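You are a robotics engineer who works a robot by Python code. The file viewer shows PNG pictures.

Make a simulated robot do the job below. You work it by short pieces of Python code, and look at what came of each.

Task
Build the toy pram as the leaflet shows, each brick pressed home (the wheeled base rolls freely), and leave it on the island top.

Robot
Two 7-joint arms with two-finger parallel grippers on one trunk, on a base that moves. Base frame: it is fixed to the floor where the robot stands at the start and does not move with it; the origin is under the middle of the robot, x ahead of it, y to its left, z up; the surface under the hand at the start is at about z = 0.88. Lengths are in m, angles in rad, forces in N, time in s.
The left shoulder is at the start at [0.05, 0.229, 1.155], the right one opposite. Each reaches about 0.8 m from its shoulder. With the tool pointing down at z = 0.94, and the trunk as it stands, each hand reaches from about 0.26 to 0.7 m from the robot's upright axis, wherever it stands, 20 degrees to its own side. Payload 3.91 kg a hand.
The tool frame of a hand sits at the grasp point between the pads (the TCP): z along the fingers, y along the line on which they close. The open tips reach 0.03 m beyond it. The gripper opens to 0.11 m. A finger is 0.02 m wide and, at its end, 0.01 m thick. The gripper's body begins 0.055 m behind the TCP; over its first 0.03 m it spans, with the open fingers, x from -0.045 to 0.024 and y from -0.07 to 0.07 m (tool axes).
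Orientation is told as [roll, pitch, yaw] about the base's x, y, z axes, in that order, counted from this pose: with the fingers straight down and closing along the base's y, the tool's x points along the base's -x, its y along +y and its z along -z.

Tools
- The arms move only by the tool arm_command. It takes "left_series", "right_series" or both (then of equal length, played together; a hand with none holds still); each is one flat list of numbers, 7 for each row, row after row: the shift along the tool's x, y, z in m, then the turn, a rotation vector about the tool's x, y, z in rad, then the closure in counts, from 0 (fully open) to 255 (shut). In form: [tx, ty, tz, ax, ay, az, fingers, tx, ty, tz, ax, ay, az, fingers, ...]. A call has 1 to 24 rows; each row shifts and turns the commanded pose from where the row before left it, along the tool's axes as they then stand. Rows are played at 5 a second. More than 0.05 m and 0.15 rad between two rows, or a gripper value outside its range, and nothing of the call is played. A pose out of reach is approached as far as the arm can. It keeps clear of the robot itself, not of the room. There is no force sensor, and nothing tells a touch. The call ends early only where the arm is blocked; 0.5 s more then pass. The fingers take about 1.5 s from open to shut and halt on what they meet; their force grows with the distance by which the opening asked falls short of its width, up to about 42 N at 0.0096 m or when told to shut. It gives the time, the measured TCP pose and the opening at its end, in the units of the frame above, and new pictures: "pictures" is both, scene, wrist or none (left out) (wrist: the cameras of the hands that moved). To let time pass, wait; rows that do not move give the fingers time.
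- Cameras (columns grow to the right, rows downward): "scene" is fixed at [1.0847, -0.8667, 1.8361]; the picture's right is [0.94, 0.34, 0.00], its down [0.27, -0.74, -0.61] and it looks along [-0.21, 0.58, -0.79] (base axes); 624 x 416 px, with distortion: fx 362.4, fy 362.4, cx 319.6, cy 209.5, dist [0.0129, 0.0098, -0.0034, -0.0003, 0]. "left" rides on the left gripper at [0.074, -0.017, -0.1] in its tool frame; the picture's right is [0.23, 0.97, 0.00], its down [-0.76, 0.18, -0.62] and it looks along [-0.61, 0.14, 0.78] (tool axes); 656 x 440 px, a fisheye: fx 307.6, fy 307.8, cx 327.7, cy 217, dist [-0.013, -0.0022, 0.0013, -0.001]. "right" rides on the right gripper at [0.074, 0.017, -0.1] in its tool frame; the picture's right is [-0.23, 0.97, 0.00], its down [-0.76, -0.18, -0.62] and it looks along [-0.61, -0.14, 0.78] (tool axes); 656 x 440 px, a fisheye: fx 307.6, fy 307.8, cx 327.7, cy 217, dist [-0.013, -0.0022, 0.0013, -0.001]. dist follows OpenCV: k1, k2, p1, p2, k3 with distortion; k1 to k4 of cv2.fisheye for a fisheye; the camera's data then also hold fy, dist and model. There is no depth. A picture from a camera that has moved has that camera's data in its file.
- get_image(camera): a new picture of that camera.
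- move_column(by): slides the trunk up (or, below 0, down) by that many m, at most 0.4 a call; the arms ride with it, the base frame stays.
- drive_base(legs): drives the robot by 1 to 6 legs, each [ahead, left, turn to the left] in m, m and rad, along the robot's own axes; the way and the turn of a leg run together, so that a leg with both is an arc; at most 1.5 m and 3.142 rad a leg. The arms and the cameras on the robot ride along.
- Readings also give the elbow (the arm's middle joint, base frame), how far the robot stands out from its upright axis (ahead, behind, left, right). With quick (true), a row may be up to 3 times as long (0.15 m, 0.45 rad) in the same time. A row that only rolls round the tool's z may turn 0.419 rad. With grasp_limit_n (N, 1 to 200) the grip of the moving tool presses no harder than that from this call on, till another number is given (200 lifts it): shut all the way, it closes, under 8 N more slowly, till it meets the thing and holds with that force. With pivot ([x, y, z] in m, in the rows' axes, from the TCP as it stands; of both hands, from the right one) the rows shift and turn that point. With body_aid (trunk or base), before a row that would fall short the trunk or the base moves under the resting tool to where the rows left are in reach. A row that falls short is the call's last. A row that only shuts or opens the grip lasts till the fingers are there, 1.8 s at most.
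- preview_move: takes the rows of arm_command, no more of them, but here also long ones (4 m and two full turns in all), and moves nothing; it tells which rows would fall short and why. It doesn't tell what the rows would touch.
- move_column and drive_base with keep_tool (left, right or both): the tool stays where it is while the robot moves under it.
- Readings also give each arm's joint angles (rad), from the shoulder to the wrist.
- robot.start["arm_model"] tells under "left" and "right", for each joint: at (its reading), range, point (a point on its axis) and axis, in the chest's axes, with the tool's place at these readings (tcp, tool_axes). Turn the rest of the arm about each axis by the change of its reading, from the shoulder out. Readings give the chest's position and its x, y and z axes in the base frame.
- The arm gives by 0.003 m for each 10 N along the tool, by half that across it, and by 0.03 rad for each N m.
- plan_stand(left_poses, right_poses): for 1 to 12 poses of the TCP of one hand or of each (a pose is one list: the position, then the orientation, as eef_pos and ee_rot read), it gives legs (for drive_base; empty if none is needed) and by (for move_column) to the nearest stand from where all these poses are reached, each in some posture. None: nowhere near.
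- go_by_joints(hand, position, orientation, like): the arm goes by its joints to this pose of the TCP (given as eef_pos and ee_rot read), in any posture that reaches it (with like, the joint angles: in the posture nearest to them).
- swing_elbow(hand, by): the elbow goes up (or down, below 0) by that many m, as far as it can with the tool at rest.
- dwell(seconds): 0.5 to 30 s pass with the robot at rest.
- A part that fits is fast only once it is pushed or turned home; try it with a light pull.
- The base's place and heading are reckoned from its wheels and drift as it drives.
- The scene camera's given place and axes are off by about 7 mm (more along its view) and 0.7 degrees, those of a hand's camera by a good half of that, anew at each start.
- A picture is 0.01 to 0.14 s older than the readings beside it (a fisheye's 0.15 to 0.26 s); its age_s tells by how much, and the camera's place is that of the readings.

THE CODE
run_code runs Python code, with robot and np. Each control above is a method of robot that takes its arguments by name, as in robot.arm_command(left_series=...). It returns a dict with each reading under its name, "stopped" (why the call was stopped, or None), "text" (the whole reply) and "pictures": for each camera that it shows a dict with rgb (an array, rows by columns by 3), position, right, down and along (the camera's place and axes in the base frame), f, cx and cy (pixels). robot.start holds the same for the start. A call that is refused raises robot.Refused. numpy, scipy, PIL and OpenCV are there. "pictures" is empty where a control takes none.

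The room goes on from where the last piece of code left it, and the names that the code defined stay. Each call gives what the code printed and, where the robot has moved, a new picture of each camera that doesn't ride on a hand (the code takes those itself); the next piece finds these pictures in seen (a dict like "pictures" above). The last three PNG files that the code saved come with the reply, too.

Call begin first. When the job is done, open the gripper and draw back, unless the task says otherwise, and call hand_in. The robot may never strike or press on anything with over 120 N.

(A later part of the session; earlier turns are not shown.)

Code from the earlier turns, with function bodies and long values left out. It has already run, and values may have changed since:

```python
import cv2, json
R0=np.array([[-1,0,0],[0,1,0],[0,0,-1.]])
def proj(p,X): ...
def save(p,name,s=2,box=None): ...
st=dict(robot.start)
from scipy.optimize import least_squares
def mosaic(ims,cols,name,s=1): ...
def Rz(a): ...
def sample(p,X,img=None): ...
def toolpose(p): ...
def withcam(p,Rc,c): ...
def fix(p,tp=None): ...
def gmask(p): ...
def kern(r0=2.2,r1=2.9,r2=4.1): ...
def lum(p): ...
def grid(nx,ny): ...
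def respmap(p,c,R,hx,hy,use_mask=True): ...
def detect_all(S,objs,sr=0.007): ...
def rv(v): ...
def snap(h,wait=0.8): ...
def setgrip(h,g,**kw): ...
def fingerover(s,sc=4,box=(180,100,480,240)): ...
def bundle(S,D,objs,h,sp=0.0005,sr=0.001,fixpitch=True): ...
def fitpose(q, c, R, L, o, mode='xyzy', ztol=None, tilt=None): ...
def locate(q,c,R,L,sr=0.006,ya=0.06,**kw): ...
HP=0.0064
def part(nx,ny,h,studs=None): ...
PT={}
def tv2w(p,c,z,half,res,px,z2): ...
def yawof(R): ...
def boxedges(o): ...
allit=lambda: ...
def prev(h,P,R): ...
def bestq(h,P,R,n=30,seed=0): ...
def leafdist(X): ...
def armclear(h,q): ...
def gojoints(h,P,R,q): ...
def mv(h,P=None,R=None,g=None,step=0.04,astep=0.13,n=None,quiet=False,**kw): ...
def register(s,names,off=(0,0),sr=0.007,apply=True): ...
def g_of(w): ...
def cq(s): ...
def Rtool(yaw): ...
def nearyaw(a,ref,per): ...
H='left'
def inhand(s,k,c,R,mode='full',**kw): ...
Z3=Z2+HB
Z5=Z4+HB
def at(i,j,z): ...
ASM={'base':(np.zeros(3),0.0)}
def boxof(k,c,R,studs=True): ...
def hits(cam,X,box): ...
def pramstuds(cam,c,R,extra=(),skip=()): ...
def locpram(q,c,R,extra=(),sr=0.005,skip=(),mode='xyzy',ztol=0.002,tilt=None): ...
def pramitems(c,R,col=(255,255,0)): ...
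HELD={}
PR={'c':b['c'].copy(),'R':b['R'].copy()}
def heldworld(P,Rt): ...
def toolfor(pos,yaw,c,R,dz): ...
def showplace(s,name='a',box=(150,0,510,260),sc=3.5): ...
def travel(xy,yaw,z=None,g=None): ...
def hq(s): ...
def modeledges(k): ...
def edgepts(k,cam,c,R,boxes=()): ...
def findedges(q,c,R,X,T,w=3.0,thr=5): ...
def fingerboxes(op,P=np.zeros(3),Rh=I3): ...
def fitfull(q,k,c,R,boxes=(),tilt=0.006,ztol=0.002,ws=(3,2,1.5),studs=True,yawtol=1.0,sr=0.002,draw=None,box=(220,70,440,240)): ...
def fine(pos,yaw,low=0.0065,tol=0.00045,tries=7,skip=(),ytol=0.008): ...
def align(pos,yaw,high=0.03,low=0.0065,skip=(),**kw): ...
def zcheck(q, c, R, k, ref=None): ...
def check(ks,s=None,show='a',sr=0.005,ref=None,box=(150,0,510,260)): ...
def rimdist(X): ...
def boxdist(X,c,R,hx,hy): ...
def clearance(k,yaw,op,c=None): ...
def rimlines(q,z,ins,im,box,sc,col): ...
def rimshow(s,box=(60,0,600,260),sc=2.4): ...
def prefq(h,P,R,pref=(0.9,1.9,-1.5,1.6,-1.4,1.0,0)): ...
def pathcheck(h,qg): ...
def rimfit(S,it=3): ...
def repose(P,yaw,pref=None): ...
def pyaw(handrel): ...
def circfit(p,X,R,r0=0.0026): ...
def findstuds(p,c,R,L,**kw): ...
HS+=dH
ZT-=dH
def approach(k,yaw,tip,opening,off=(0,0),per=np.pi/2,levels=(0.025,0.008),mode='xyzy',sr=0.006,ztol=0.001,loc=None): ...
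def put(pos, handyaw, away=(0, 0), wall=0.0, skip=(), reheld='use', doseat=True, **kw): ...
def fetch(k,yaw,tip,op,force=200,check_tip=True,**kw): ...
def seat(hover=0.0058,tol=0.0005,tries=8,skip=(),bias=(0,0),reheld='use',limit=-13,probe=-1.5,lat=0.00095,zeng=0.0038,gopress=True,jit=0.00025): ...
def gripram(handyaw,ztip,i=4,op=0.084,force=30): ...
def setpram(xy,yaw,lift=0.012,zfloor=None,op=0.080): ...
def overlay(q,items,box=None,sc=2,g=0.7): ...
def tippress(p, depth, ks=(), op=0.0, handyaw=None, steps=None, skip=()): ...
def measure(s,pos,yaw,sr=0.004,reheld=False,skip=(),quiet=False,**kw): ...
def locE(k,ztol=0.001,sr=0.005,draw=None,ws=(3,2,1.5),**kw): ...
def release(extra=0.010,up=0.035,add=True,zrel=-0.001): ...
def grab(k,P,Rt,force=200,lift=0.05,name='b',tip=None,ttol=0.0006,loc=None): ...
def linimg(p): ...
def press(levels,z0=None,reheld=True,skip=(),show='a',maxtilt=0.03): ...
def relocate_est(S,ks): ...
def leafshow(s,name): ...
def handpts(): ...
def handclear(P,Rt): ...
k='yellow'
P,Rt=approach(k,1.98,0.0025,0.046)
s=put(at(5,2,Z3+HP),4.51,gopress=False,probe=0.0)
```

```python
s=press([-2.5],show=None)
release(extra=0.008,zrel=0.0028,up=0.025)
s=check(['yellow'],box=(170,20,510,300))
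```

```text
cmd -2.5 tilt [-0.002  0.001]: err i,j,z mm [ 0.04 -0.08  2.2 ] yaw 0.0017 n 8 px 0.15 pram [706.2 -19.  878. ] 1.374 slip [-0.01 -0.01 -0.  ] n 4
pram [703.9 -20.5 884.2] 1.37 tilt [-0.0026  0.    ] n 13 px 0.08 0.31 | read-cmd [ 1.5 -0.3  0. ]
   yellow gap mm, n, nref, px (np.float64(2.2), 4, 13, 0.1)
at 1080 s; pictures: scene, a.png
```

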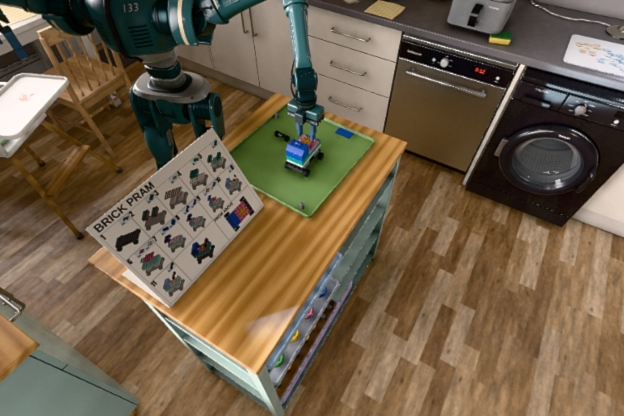

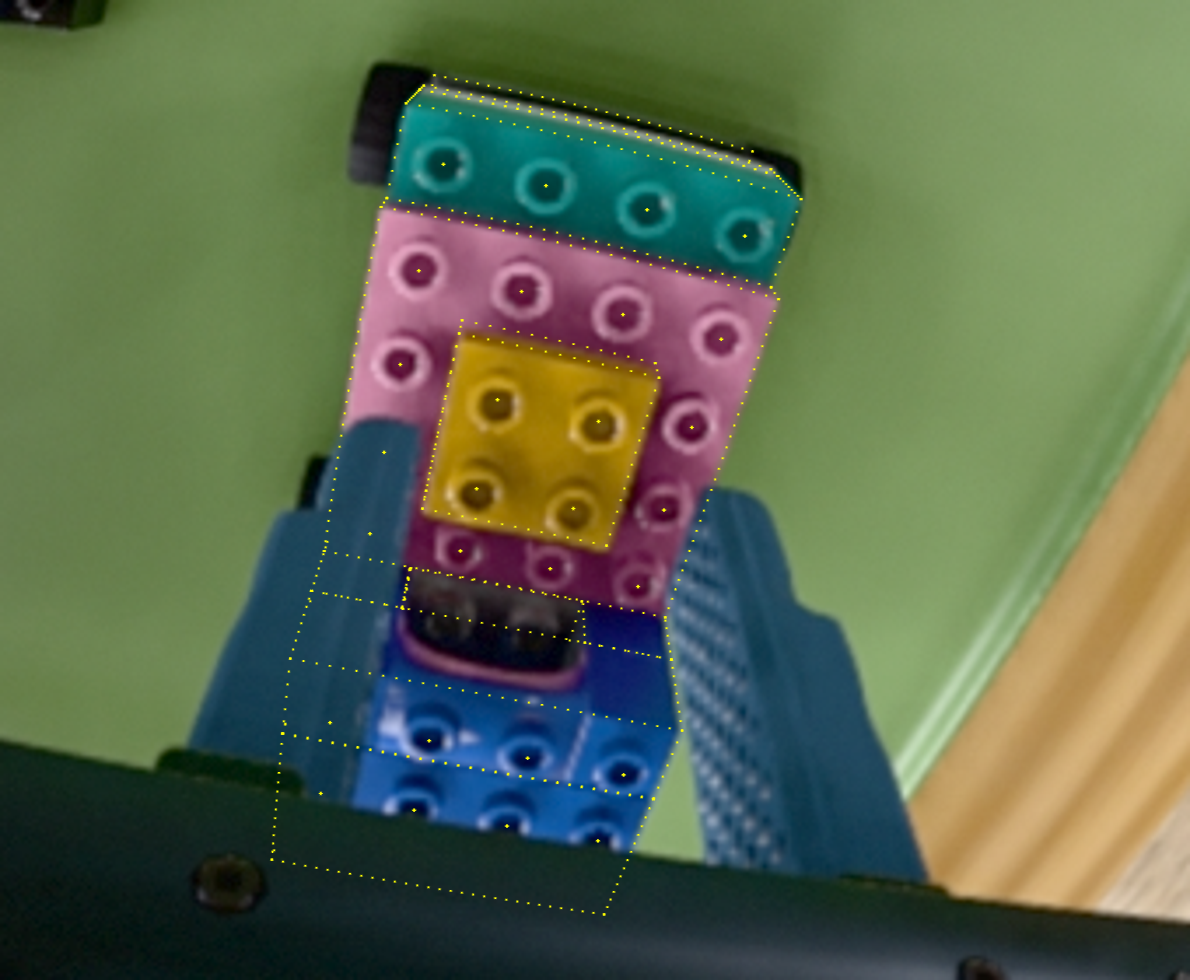

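```python
s=tippress(at(5,2,Z3+2*HP+HS),0.009,steps=[0.001,0.005,0.009],skip=('yellow',))
setgrip(H,g_of(0.078))
s=check(['yellow','pink'],box=(170,20,510,300))
```

```text
pram [705.8 -20.3 884.1] 1.373 tilt [-0.0011  0.0008] n 11 px 0.1 0.29 | read-cmd [-0.6  0.   0.7]
pram [706.7 -19.7 883.1] 1.376 tilt [-0.0001 -0.0001] n 11 px 0.11 0.17 | read-cmd [-1.7 -0.8  1.4]
give 0.001 tips rel. point mm [-0.42 -0.31  0.9 ] tilt [-0.0026  0.0007] 11
give 0.005 tips rel. point mm [-0.41 -0.28 -0.3 ] tilt [ 0.0016 -0.0027] 11
give 0.009 tips rel. point mm [-0.44 -0.28 -0.46] tilt [-0.001   0.0006] 11
pram [704.7 -20.2 884.1] 1.372 tilt [-0.0021 -0.0034] n 28 px 0.17 0.46 | read-cmd [ 1.5 -0.   0.8]
   yellow gap mm, n, nref, px (np.float64(-0.08), 4, 24, 0.08)
   pink gap mm, n, nref, px (np.float64(-0.1), 12, 16, 0.11)
at 1092 s; pictures: scene, a.png
```

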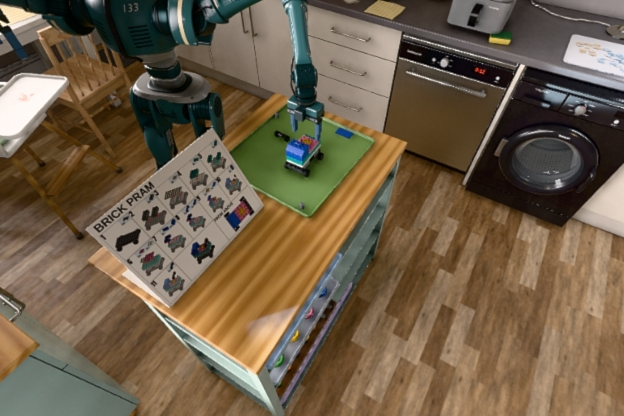

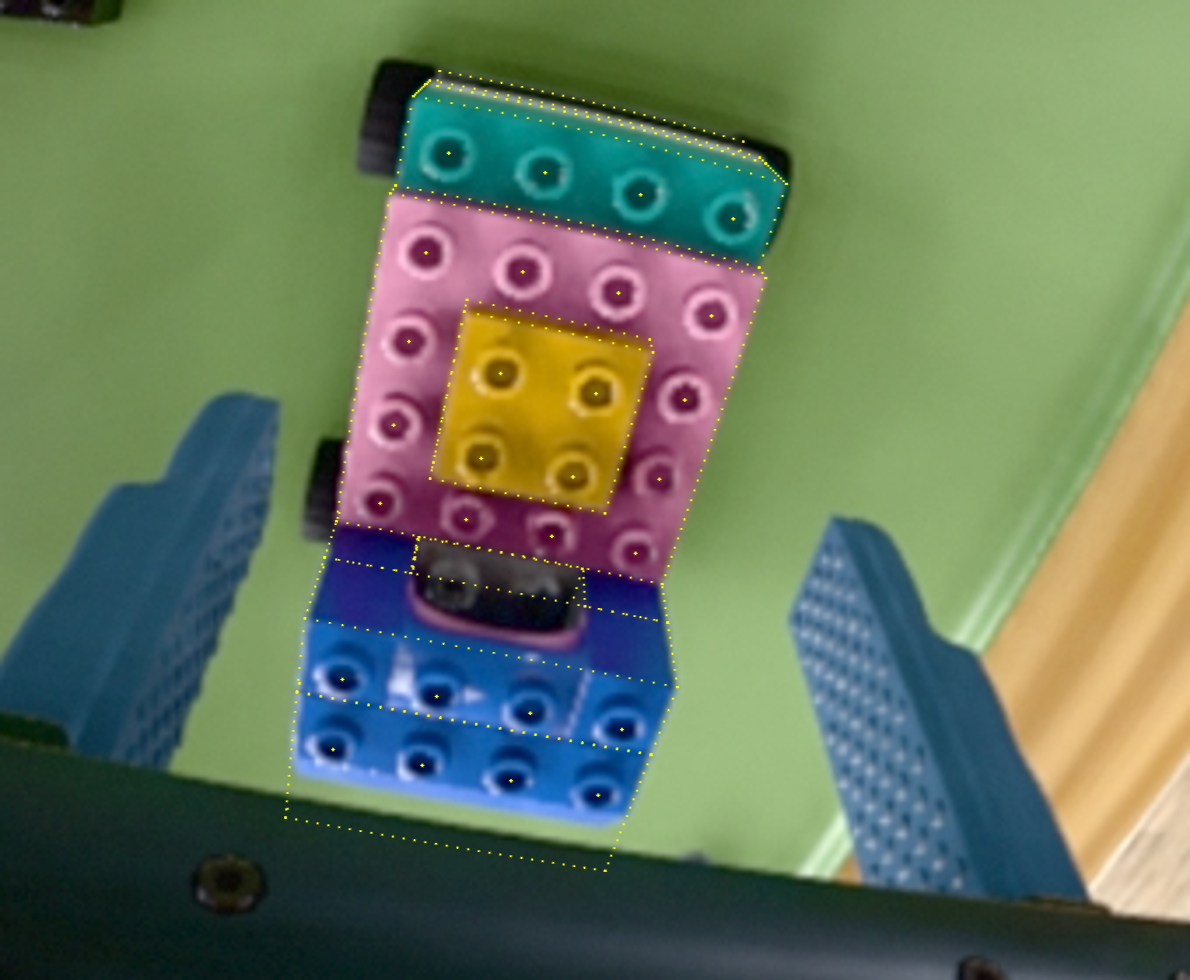

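```python
k='tile'
travel(PT[k]['c'],4.48,g=g_of(0.078)); print(st['left_joint angles'])
mv(H,np.r_[PT[k]['c'][:2],0.99],quiet=True,step=0.02)
mv(H,np.r_[PT[k]['c'][:2],0.96],quiet=True,step=0.01)
s=snap(H,0.7)
res=locE(k,ztol=0.0005,draw='b',ws=(7,4,2,1.5))(cq(s),PT[k]['c'],PT[k]['R']); print(res[0],yawof(res[1]),PT[k]['c'])
```

```text
[0.806, 2.255, -1.609, 1.408, -0.922, 1.061, 1.731]
    fit {'ne': 83, 'ns': 0, 'e': 0.06, 's': 0}
[0.7989 0.1842 0.8826] -0.24464203699090778 [0.7968 0.1816 0.8842]
at 1098 s; pictures: scene, b.png
```

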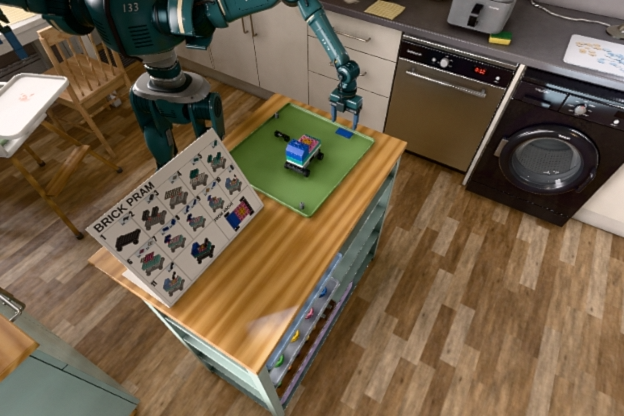

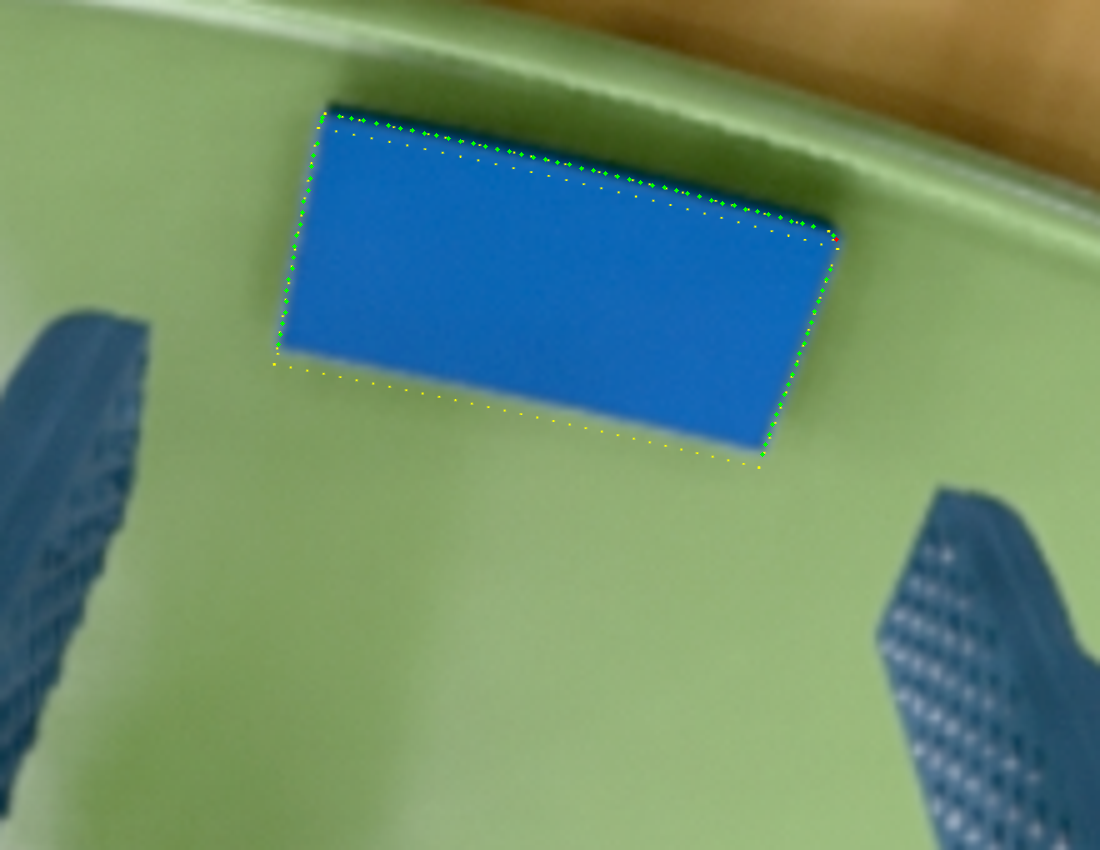

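```python
def locT(ztol=0.0002,draw=None,offs=(-0.003,-0.0015,0,0.0015,0.003),quiet=False):
    def f(q,c,R):
        P,Rt=(np.zeros(3),R0) if abs(q['position'][2])<0.3 else q['cmd']
        fb=fingerboxes(q['open'],P,Rt@R0.T); best=None
        for d in offs:
            try: cc,RR,inf=fitfull(q,'tile',np.array(c)+R@[0,d,0],R,fb,tilt=1e-5,ztol=ztol,ws=(4,2,1.5))
            except Exception as e: continue
            sc=inf['ne']*(1-min(inf['e'],0.9))
            if best is None or sc>best[0]: best=(sc,cc,RR,inf)
        cc=best[1].copy(); cc[2]=c[2]
        cc,RR,inf=fitfull(q,'tile',cc,best[2],fb,tilt=1e-5,ztol=ztol,ws=(2.5,1.5,1.5),draw=draw)
        if not quiet: print('    fit',inf)
        return cc,Rz(yawof(RR)),np.zeros((0,4)),np.array([inf['e']])
    return f
res=locT(draw='b')(cq(s),PT[k]['c'],PT[k]['R']); print(res[0],yawof(res[1]),PT[k]['c'])
```

```text
    fit {'ne': 83, 'ns': 0, 'e': 0.08, 's': 0}
[0.7989 0.1845 0.8835] -0.24427985433008517 [0.7968 0.1816 0.8842]
at 1098 s; pictures: b.png
```

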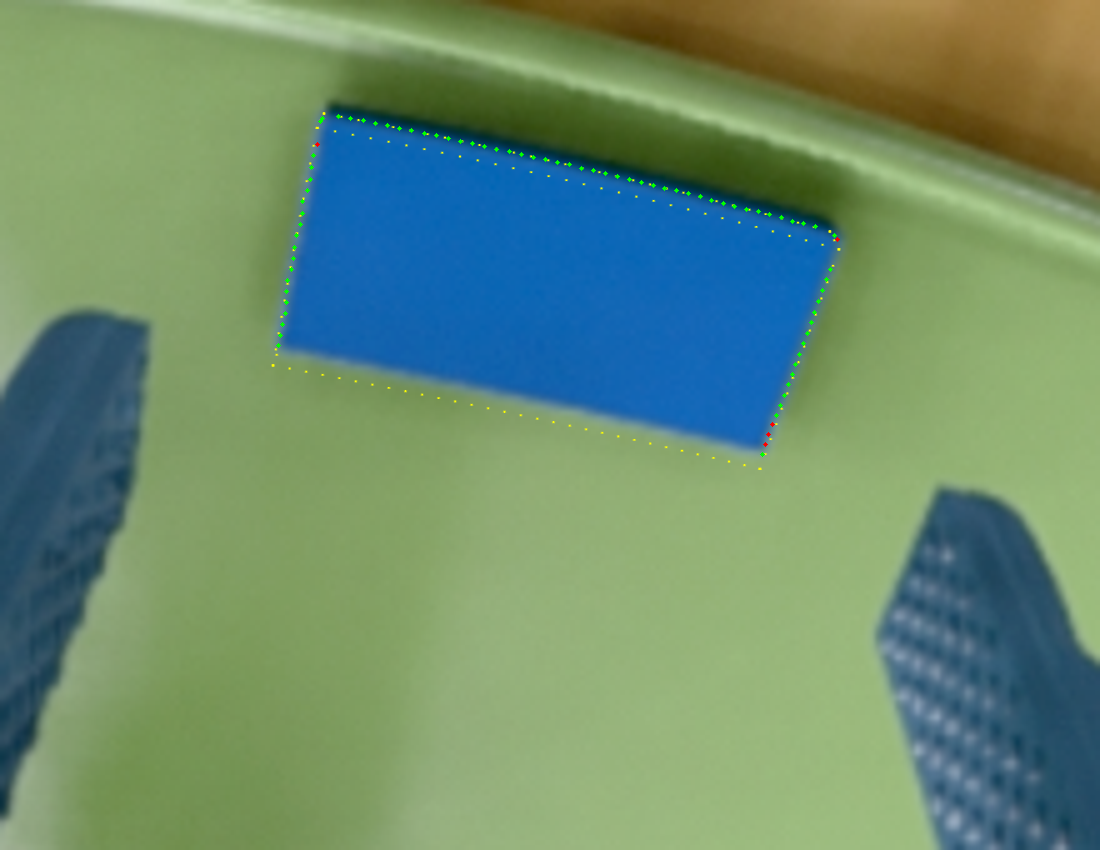

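```python
res=locT(draw='b',offs=(0.003,0.0045,0.006,0.0075))(cq(s),PT[k]['c']+[0.001,0,0],Rz(-0.244)); print(res[0],yawof(res[1]),PT[k]['c'])
```

```text
fit {'ne': 138, 'ns': 0, 'e': 0.29, 's': 0}
[0.7994 0.1862 0.8828] -0.24339309539394782 [0.7968 0.1816 0.8842]
at 1098 s; pictures: b.png
```

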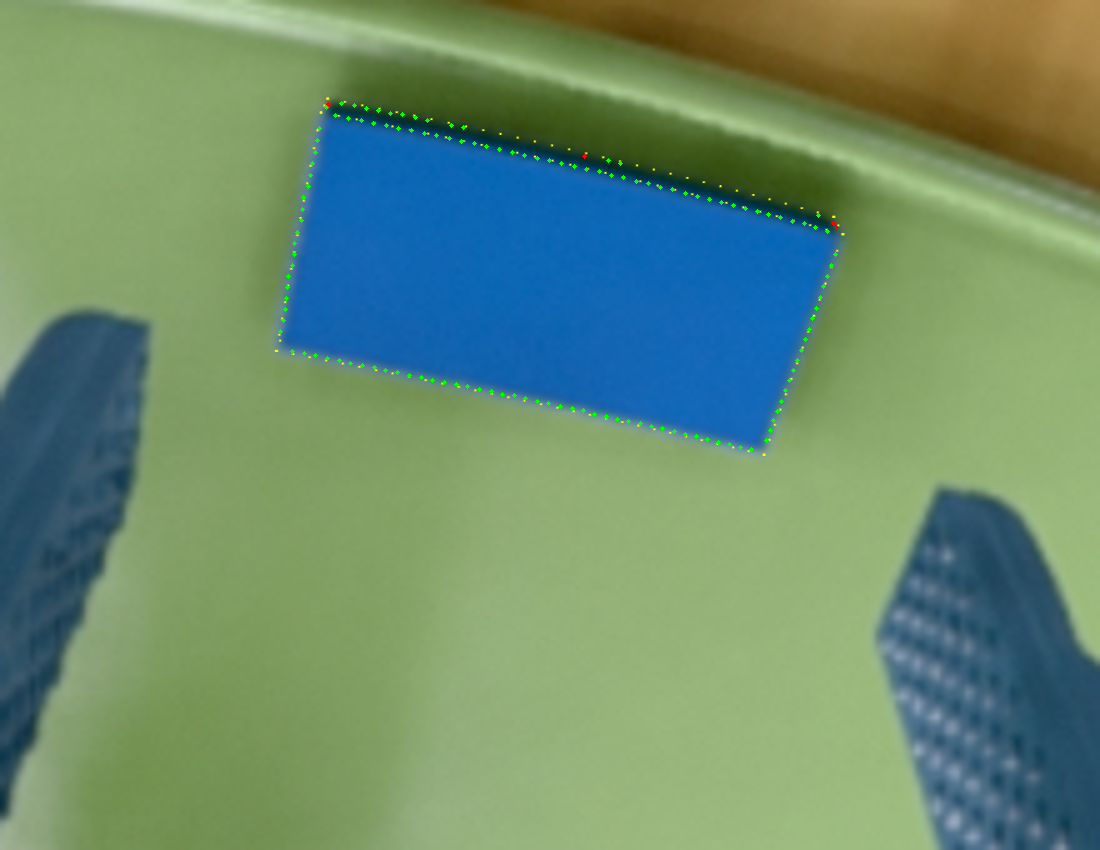

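```python
def fittop(q,c,R,draw=None,box=(220,70,440,240)):
    P,Rt=(np.zeros(3),R0) if abs(q['position'][2])<0.3 else q['cmd']
    fb=fingerboxes(q['open'],P,Rt@R0.T); c0=np.array(c,float); R0_=R.copy(); x=np.array([0,0,0,0.0002,0.0002])
    X,T=edgepts('tile',q['position'],c0,R,fb); m=(abs(X[:,2]-HP)<1e-6)&(abs(T[:,2])<0.1); X,T=X[m],T[m]
    N=np.where(abs(T[:,:1])>0.5,np.c_[0*X[:,0],np.sign(X[:,1]),0*X[:,0]],np.c_[np.sign(X[:,0]),0*X[:,0],0*X[:,0]])
    def model(x): return c0+np.r_[x[:2],0],Rz(x[2])@R0_,X-N*np.array([x[3],x[4],0])
    for w in (2,1.5,1.5):
        cc,RR,XX=model(x); E=findedges(q,cc,RR,XX,T,w); ix=E[:,0].astype(int)
        def f(x,raw=False):
            cc,RR,XX=model(x); a=((proj(q,XX[ix]@RR.T+cc)-E[:,1:3])*E[:,3:5]).sum(1)
            if raw: return a
            r=a/0.3; return np.r_[np.sign(r)*np.sqrt(1.5**2*np.log1p((r/1.5)**2)),(x[3:]-0.0002)/0.0003]
        x=least_squares(f,x,x_scale=0.001).x
    cc,RR,XX=model(x); a=f(x,True)
    cnt=[int(((N[ix]@n)>0.5).sum()) for n in ([1,0,0],[-1,0,0],[0,1,0],[0,-1,0])]
    print('    top fit n',cnt,'px',np.median(abs(a)).round(2),'shrink mm',np.round(x[3:]*1000,2))
    if draw:
        sc=5;im=overlay(q,[(PT['tile'],cc,RR,(255,255,0))],box,sc)
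        for e_,r_ in zip(E,a):
            u=(e_[1:3]+.5-box[:2])*sc;cv2.circle(im,(int(u[0]),int(u[1])),2,(0,255,0) if abs(r_)<0.6 else (255,0,0),-1)
        save(im,draw,1)
    return cc,RR
def locTile(draw=None):
    def f(q,c,R):
        r=locT(quiet=True)(q,c,R); d=r[0]-q['position']; cc=q['position']+d*(c[2]-q['position'][2])/d[2]
        cc,RR=fittop(q,cc,r[1],draw); return cc,RR,np.zeros((0,4)),np.zeros(1)
    return f
c=res[0].copy(); c[2]=ZT; r=locTile()(cq(s),c,res[1]); print(r[0],yawof(r[1])); PT[k].update(c=r[0],R=r[1])
print(clearance(k,4.47,0.076))
P,Rt=approach(k,4.47,0.0015,0.076,levels=(0.012,0.007),loc=locTile('c'))
```

```text
top fit n [19, 19, 41, 41] px 0.06 shrink mm [0.36 0.31]
[0.7994 0.1869 0.8842] -0.24496819423929364
('rim', np.float64(6.9))
    top fit n [19, 19, 41, 41] px 0.06 shrink mm [0.34 0.3 ]
tile dz 0.021 corr mm [-0.5 -0.8  0. ] yaw 0.001 n 0 px 0.0
    top fit n [19, 19, 41, 41] px 0.07 shrink mm [0.26 0.29]
tile dz 0.007 corr mm [ 0.5 -0.4  0. ] yaw 0.002 n 0 px 0.0
at 1102 s; pictures: scene, c.png, a.png
```

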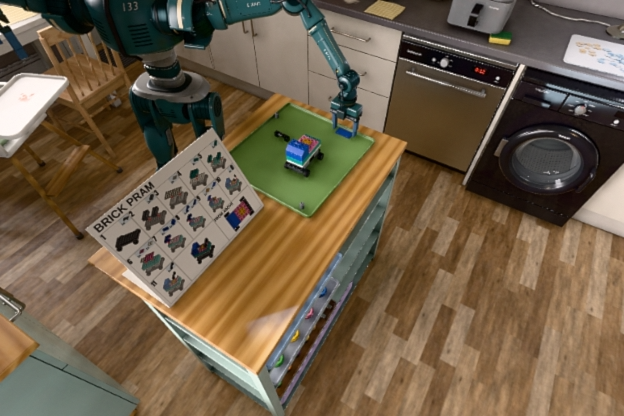

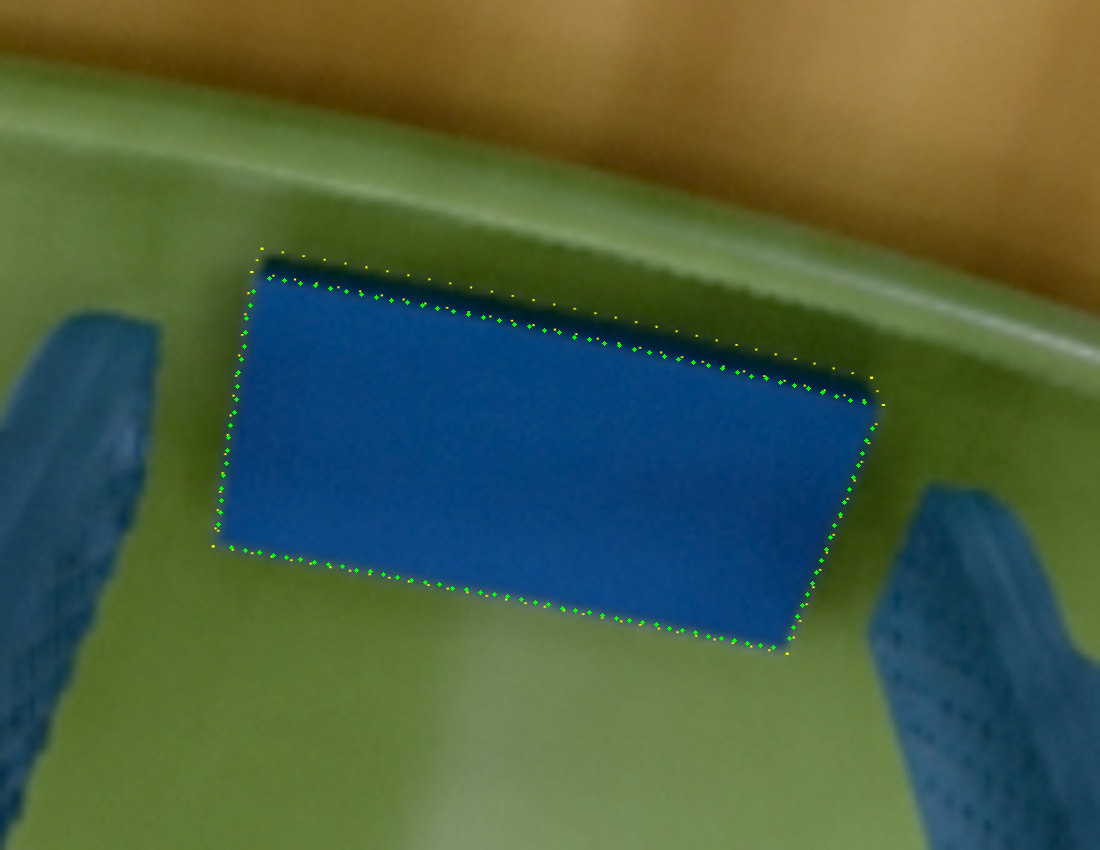

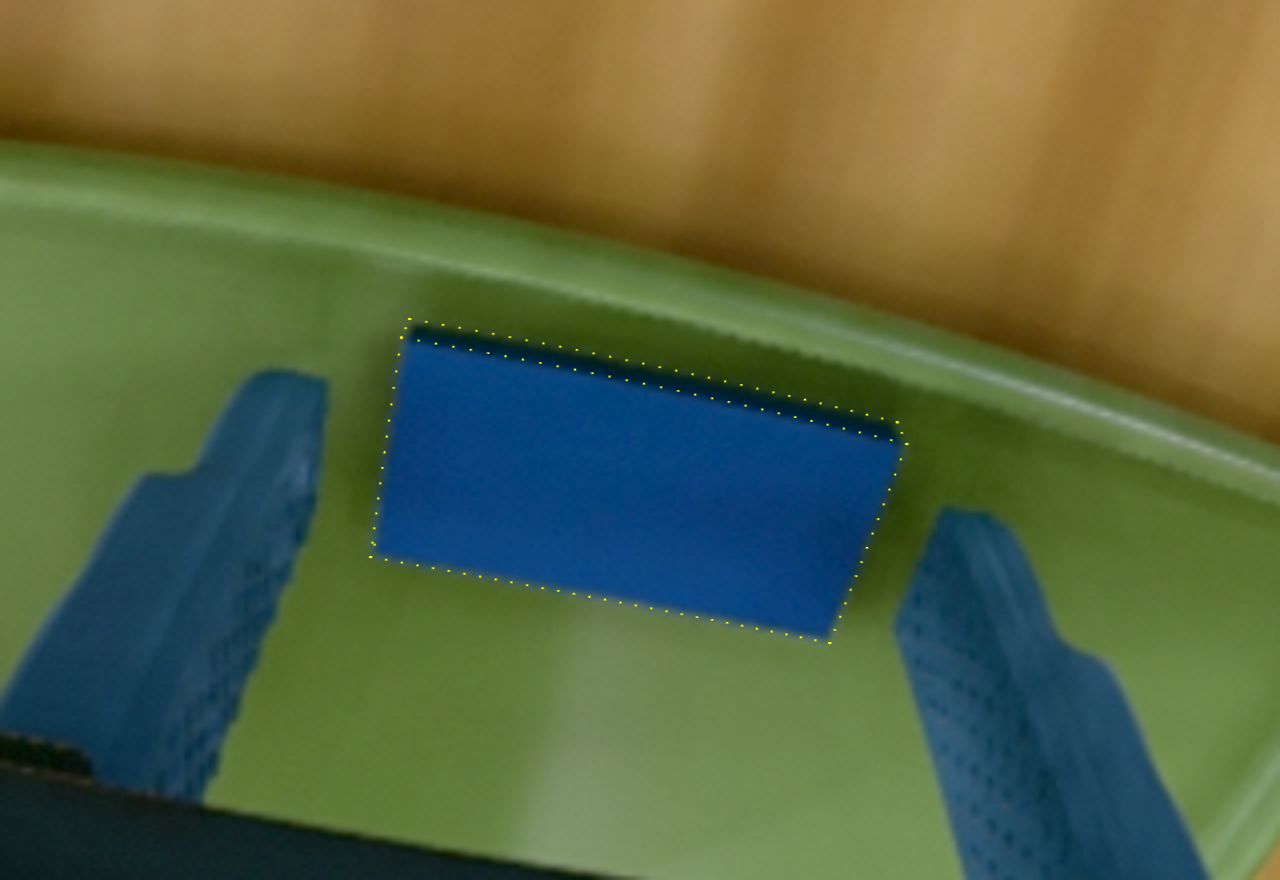

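```python
s=grab(k,P,Rt,force=200,tip=0.0013,ttol=0.0006,loc=locTile('c'))
print(HELD)
```

```text
top fit n [19, 19, 41, 41] px 0.07 shrink mm [-0.07  0.12]
before closing [  2.42   0.09 -33.69] tips over underside 2.79 by reading 2.79 0
    top fit n [19, 19, 41, 41] px 0.06 shrink mm [-0.05  0.13]
before closing [  2.12   0.06 -33.64] tips over underside 2.74 by reading 2.74 0
    top fit n [19, 19, 41, 41] px 0.07 shrink mm [-0.14  0.09]
before closing [  2.09  -0.01 -31.88] tips over underside 0.98 by reading 0.98 0
opening 0.0626
    top fit n [3, 1, 2, 41] px 0.07 shrink mm [-0.07  0.19]
in hand (edges) [  2.2   -0.08 -31.88] -0.0073
opening 0.0626 expected [  2.1   0.2 -31.9]
{'k': 'tile', 'c': array([ 0.0022, -0.0001, -0.0319]), 'R': array([[ 0., -1.,  0.],
       [ 1.,  0.,  0.],
       [ 0.,  0.,  1.]])}
at 1109 s; pictures: scene, c.png, b.png
```

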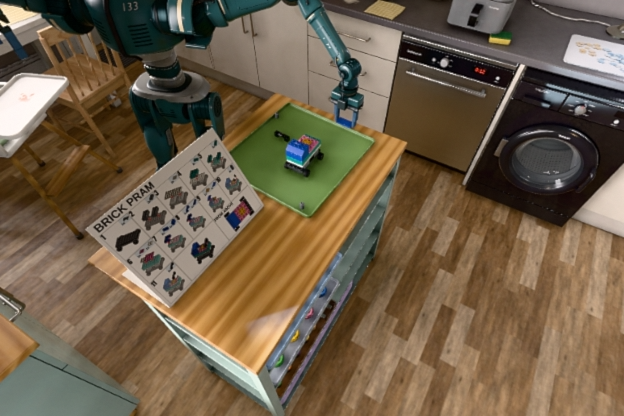

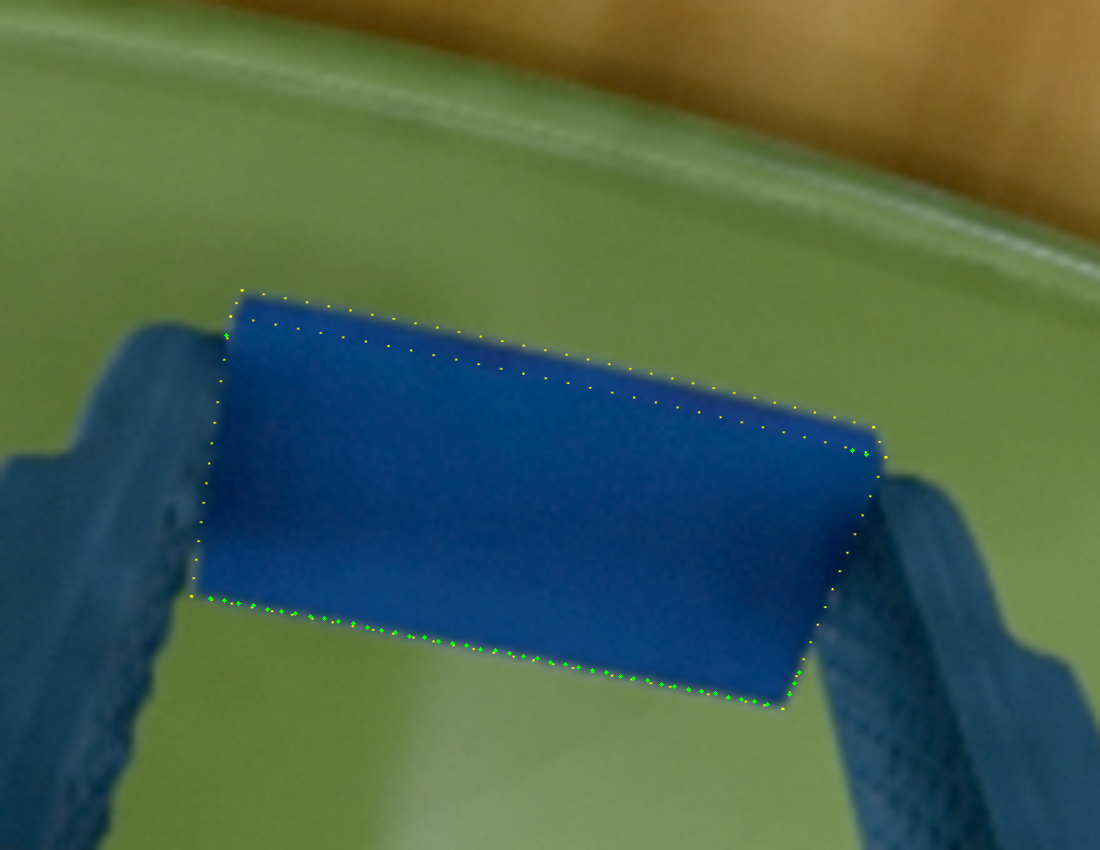

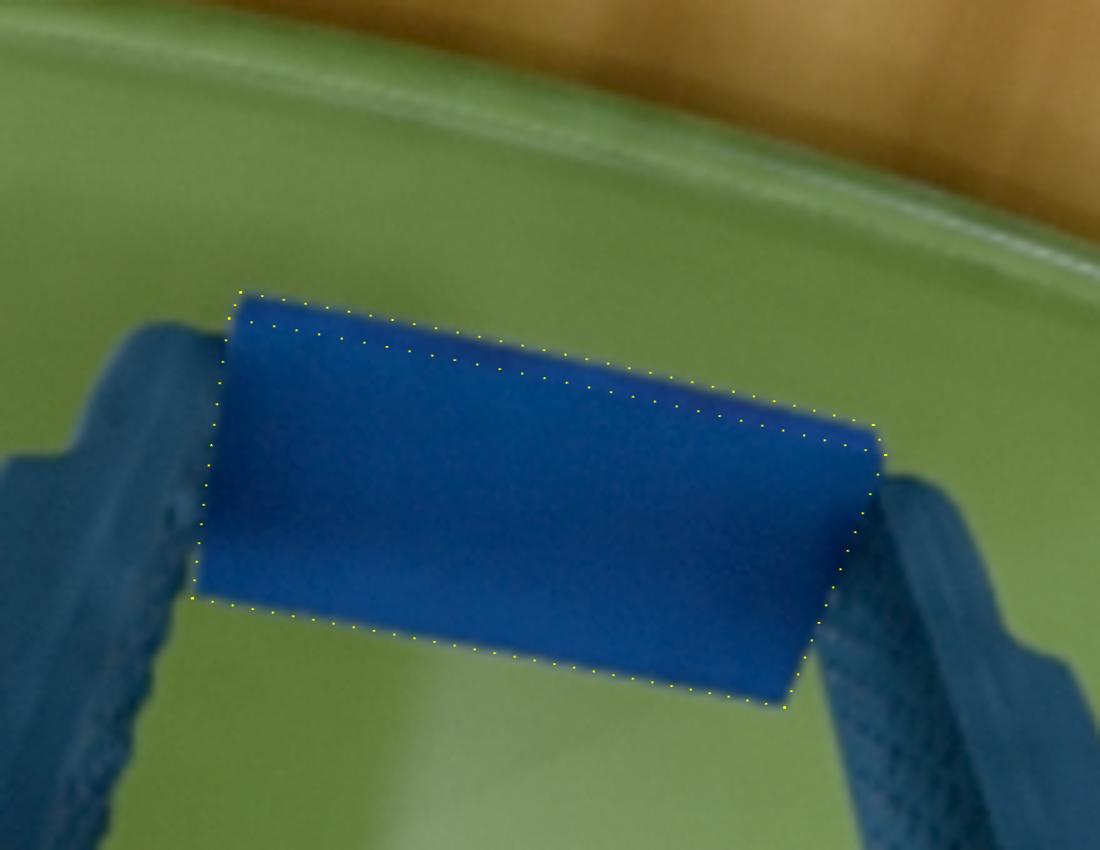

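```python
HELD['c']=np.array([0.0018,-0.00008,-0.03125]); HELD['R']=Rz(-0.006)@HELD['R']
s=put(at(2,2,Z5),4.51,gopress=False,probe=-1.0,tries=4)
print(HELD['ok'])
```

```text
q [ 0.42  2.08 -0.95  1.78 -1.16  1.05  2.56]
err i,j,z mm [-0.81  0.76 30.61] yaw -0.0003 n 17 px 0.11 pram [705.6 -19.6 883.5] 1.372 
err i,j,z mm [ 0.05  0.13 11.23] yaw 0.001 n 17 px 0.16 pram [705.7 -19.7 884.2] 1.371 
hover 1 [-0.42  0.12  6.3 ] 0.0011
  touch [-0.03  0.26  3.57] probe [-0.07  0.14  3.17] -0.0007
True
at 1122 s; pictures: scene, a.png
```

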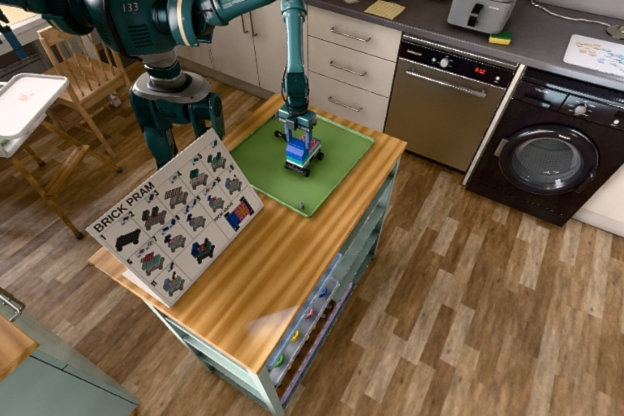

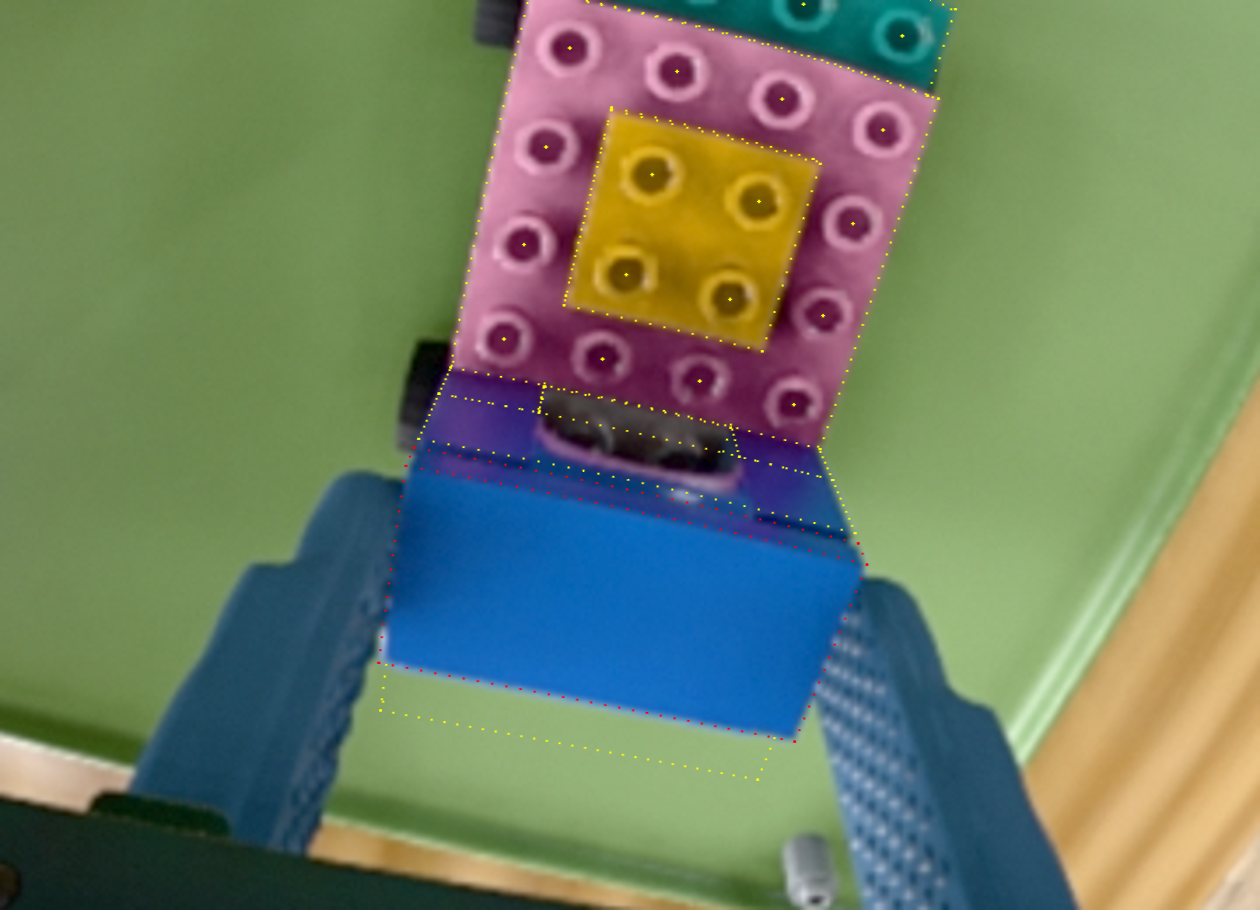

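```python
s=press([-4,-7,-10,-13],maxtilt=0.025)
r=fittop(hq(s),HELD['c'],HELD['R']); print(r[0],yawof(r[1]))
```

```text
cmd -4 tilt [0.006 0.001]: err i,j,z mm [0.   0.11 2.89] yaw -0.001 n 17 px 0.14 pram [706.2 -19.1 876.5] 1.373 
cmd -7 tilt [0.011 0.004]: err i,j,z mm [-0.03  0.08  2.54] yaw -0.0011 n 17 px 0.17 pram [706.2 -19.1 873.9] 1.373 
cmd -10 tilt [0.009 0.002]: err i,j,z mm [ 0.04  0.01 -0.07] yaw -0.0006 n 17 px 0.15 pram [706.1 -19.1 873.5] 1.372 
cmd -13 tilt [0.011 0.004]: err i,j,z mm [ 0.03 -0.02 -0.19] yaw 0.0001 n 17 px 0.17 pram [706.1 -19.1 870.6] 1.372 
    top fit n [3, 1, 41, 41] px 0.06 shrink mm [0.14 0.32]
[ 0.0018 -0.0001 -0.0312] 1.5618913801922392
at 1127 s; pictures: scene, a.png
```

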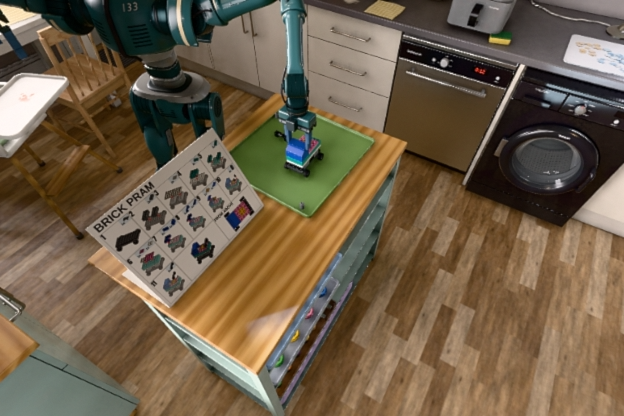

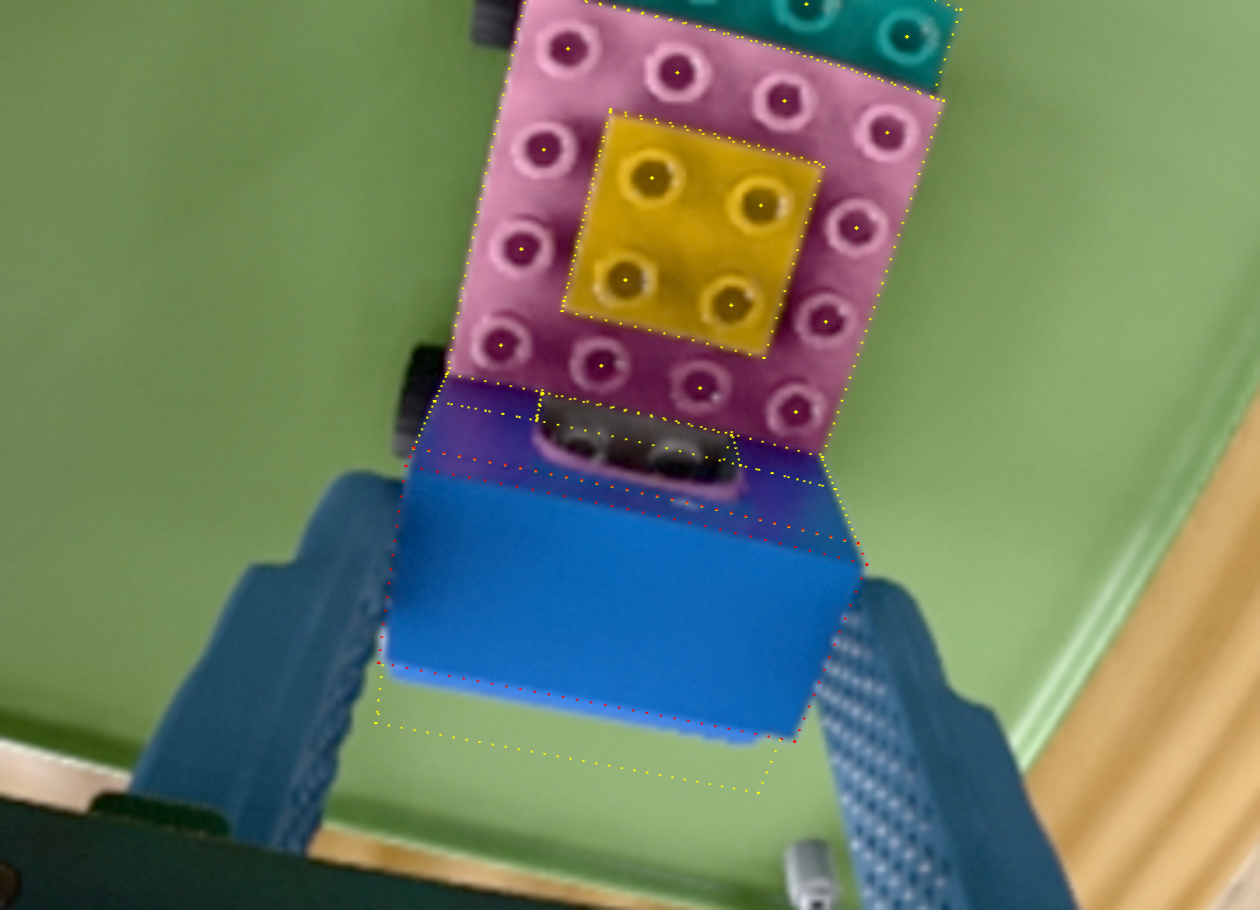

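```python
release(extra=0.010,up=0.03)
s=check(['yellow'],box=(170,20,510,300))
q=cq(s); r=fittop(q,PR['c']+PR['R']@ASM['tile'][0],PR['R']@Rz(ASM['tile'][1])); print(np.round((PR['R'].T@(r[0]-PR['c'])-ASM['tile'][0])*1000,2))
s=tippress(at(2,2,Z5+HP),0.012,steps=[0.002,0.007,0.012])
setgrip(H,g_of(0.03))
```

```text
pram [705.9 -18.7 882. ] 1.371 tilt [0.0038 0.0032] n 17 px 0.12 0.35 | read-cmd [-0.6 -0.4  2.2]
   yellow gap mm, n, nref, px (np.float64(-0.03), 4, 13, 0.04)
    top fit n [19, 19, 41, 41] px 0.06 shrink mm [0.33 0.3 ]
[-0.28 -0.5  -0.  ]
pram [706.4 -19.5 882.2] 1.374 tilt [ 0.002  -0.0012] n 17 px 0.16 0.38 | read-cmd [-0.5 -0.7  1.9]
pram [706.4 -19.2 883.1] 1.378 tilt [ 0.0005 -0.0012] n 16 px 0.18 0.43 | read-cmd [-0.2 -0.9  0.5]
give 0.002 tips rel. point mm [-0.24 -0.74  0.49] tilt [ 0.0058 -0.003 ] 16
give 0.007 tips rel. point mm [-0.34 -0.8   0.13] tilt [ 0.0051 -0.0029] 16
give 0.012 tips rel. point mm [-0.38 -0.72 -0.12] tilt [0.0058 0.0075] 16
at 1143 s; pictures: scene, a.png
```

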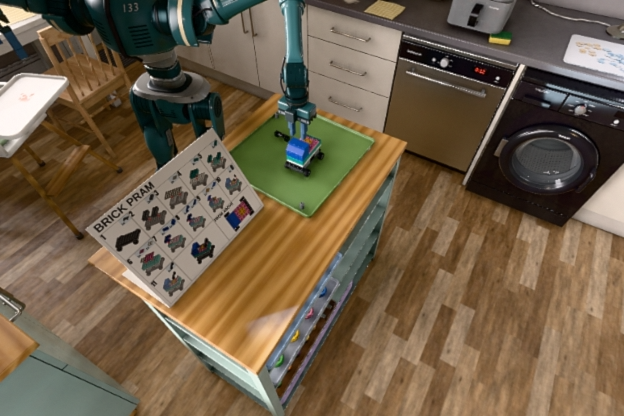

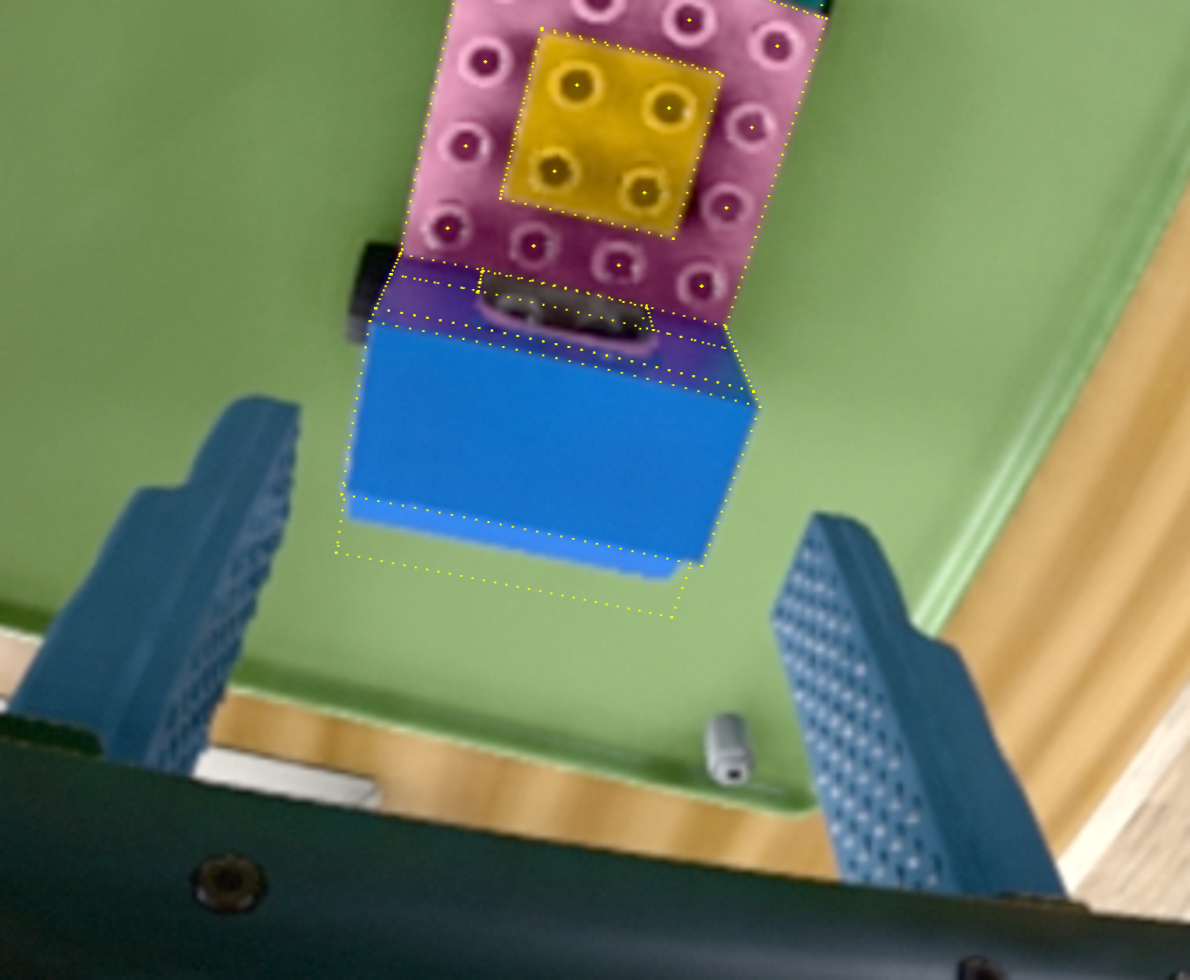

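```python
k='r2'; o=PT[k]; print(o['c'],o['L'])
for y in (1.2,1.37,1.55,1.8):
    q=prefq(H,np.r_[o['c'][:2],0.927],Rtool(y))
    print(y,clearance(k,y,0.028),[handclear(np.r_[o['c'][:2],z],Rtool(y)) for z in (1.0,0.927)],q if q is None else (np.round(q,2),armclear(H,q)))
travel([0.72,-0.08],1.45,g=g_of(0.03)); print(st['left_joint angles'])
travel(o['c']+[0,0.01,0],1.45); print(st['left_joint angles'],armclear(H,st['left_joint angles']))
mv(H,np.r_[o['c'][:2],0.99],quiet=True,step=0.02); print(st['left_joint angles'],armclear(H,st['left_joint angles']))
s=snap(H,0.7); save(overlay(cq(s),[(o,o['c'],o['R'],(255,255,0))],(170,20,490,260),4),'a',1)
```

```text
[ 0.767  -0.2162  0.8842] [[0.     0.     0.0234]]
1.2 ('rim', np.float64(3.6)) [(130, 80), (97, 61)] (array([ 1.06,  1.16, -1.37,  0.8 , -1.53,  1.24, -0.91]), (0.075, 0.892))
1.37 ('rim', np.float64(4.6)) [(129, 89), (94, 71)] (array([ 1.06,  1.16, -1.37,  0.8 , -1.53,  1.24, -0.74]), (0.067, 0.892))
1.55 ('rim', np.float64(0.2)) [(131, 97), (95, 81)] (array([ 1.06,  1.16, -1.37,  0.8 , -1.53,  1.24, -0.56]), (0.061, 0.892))
1.8 ('rim', np.float64(-4.9)) [(132, 103), (97, 87)] (array([ 1.06,  1.16, -1.37,  0.8 , -1.53,  1.24, -0.31]), (0.057, 0.892))
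[0.661, 1.881, -0.949, 1.634, -1.335, 1.3, -0.464]
[0.941, 1.237, -0.632, 1.026, -1.916, 1.752, -0.6] (0.135, 1.046)
[0.801, 1.161, -0.667, 0.935, -1.901, 1.545, -0.616] (0.089, 0.955)
at 1152 s; pictures: scene, a.png
```

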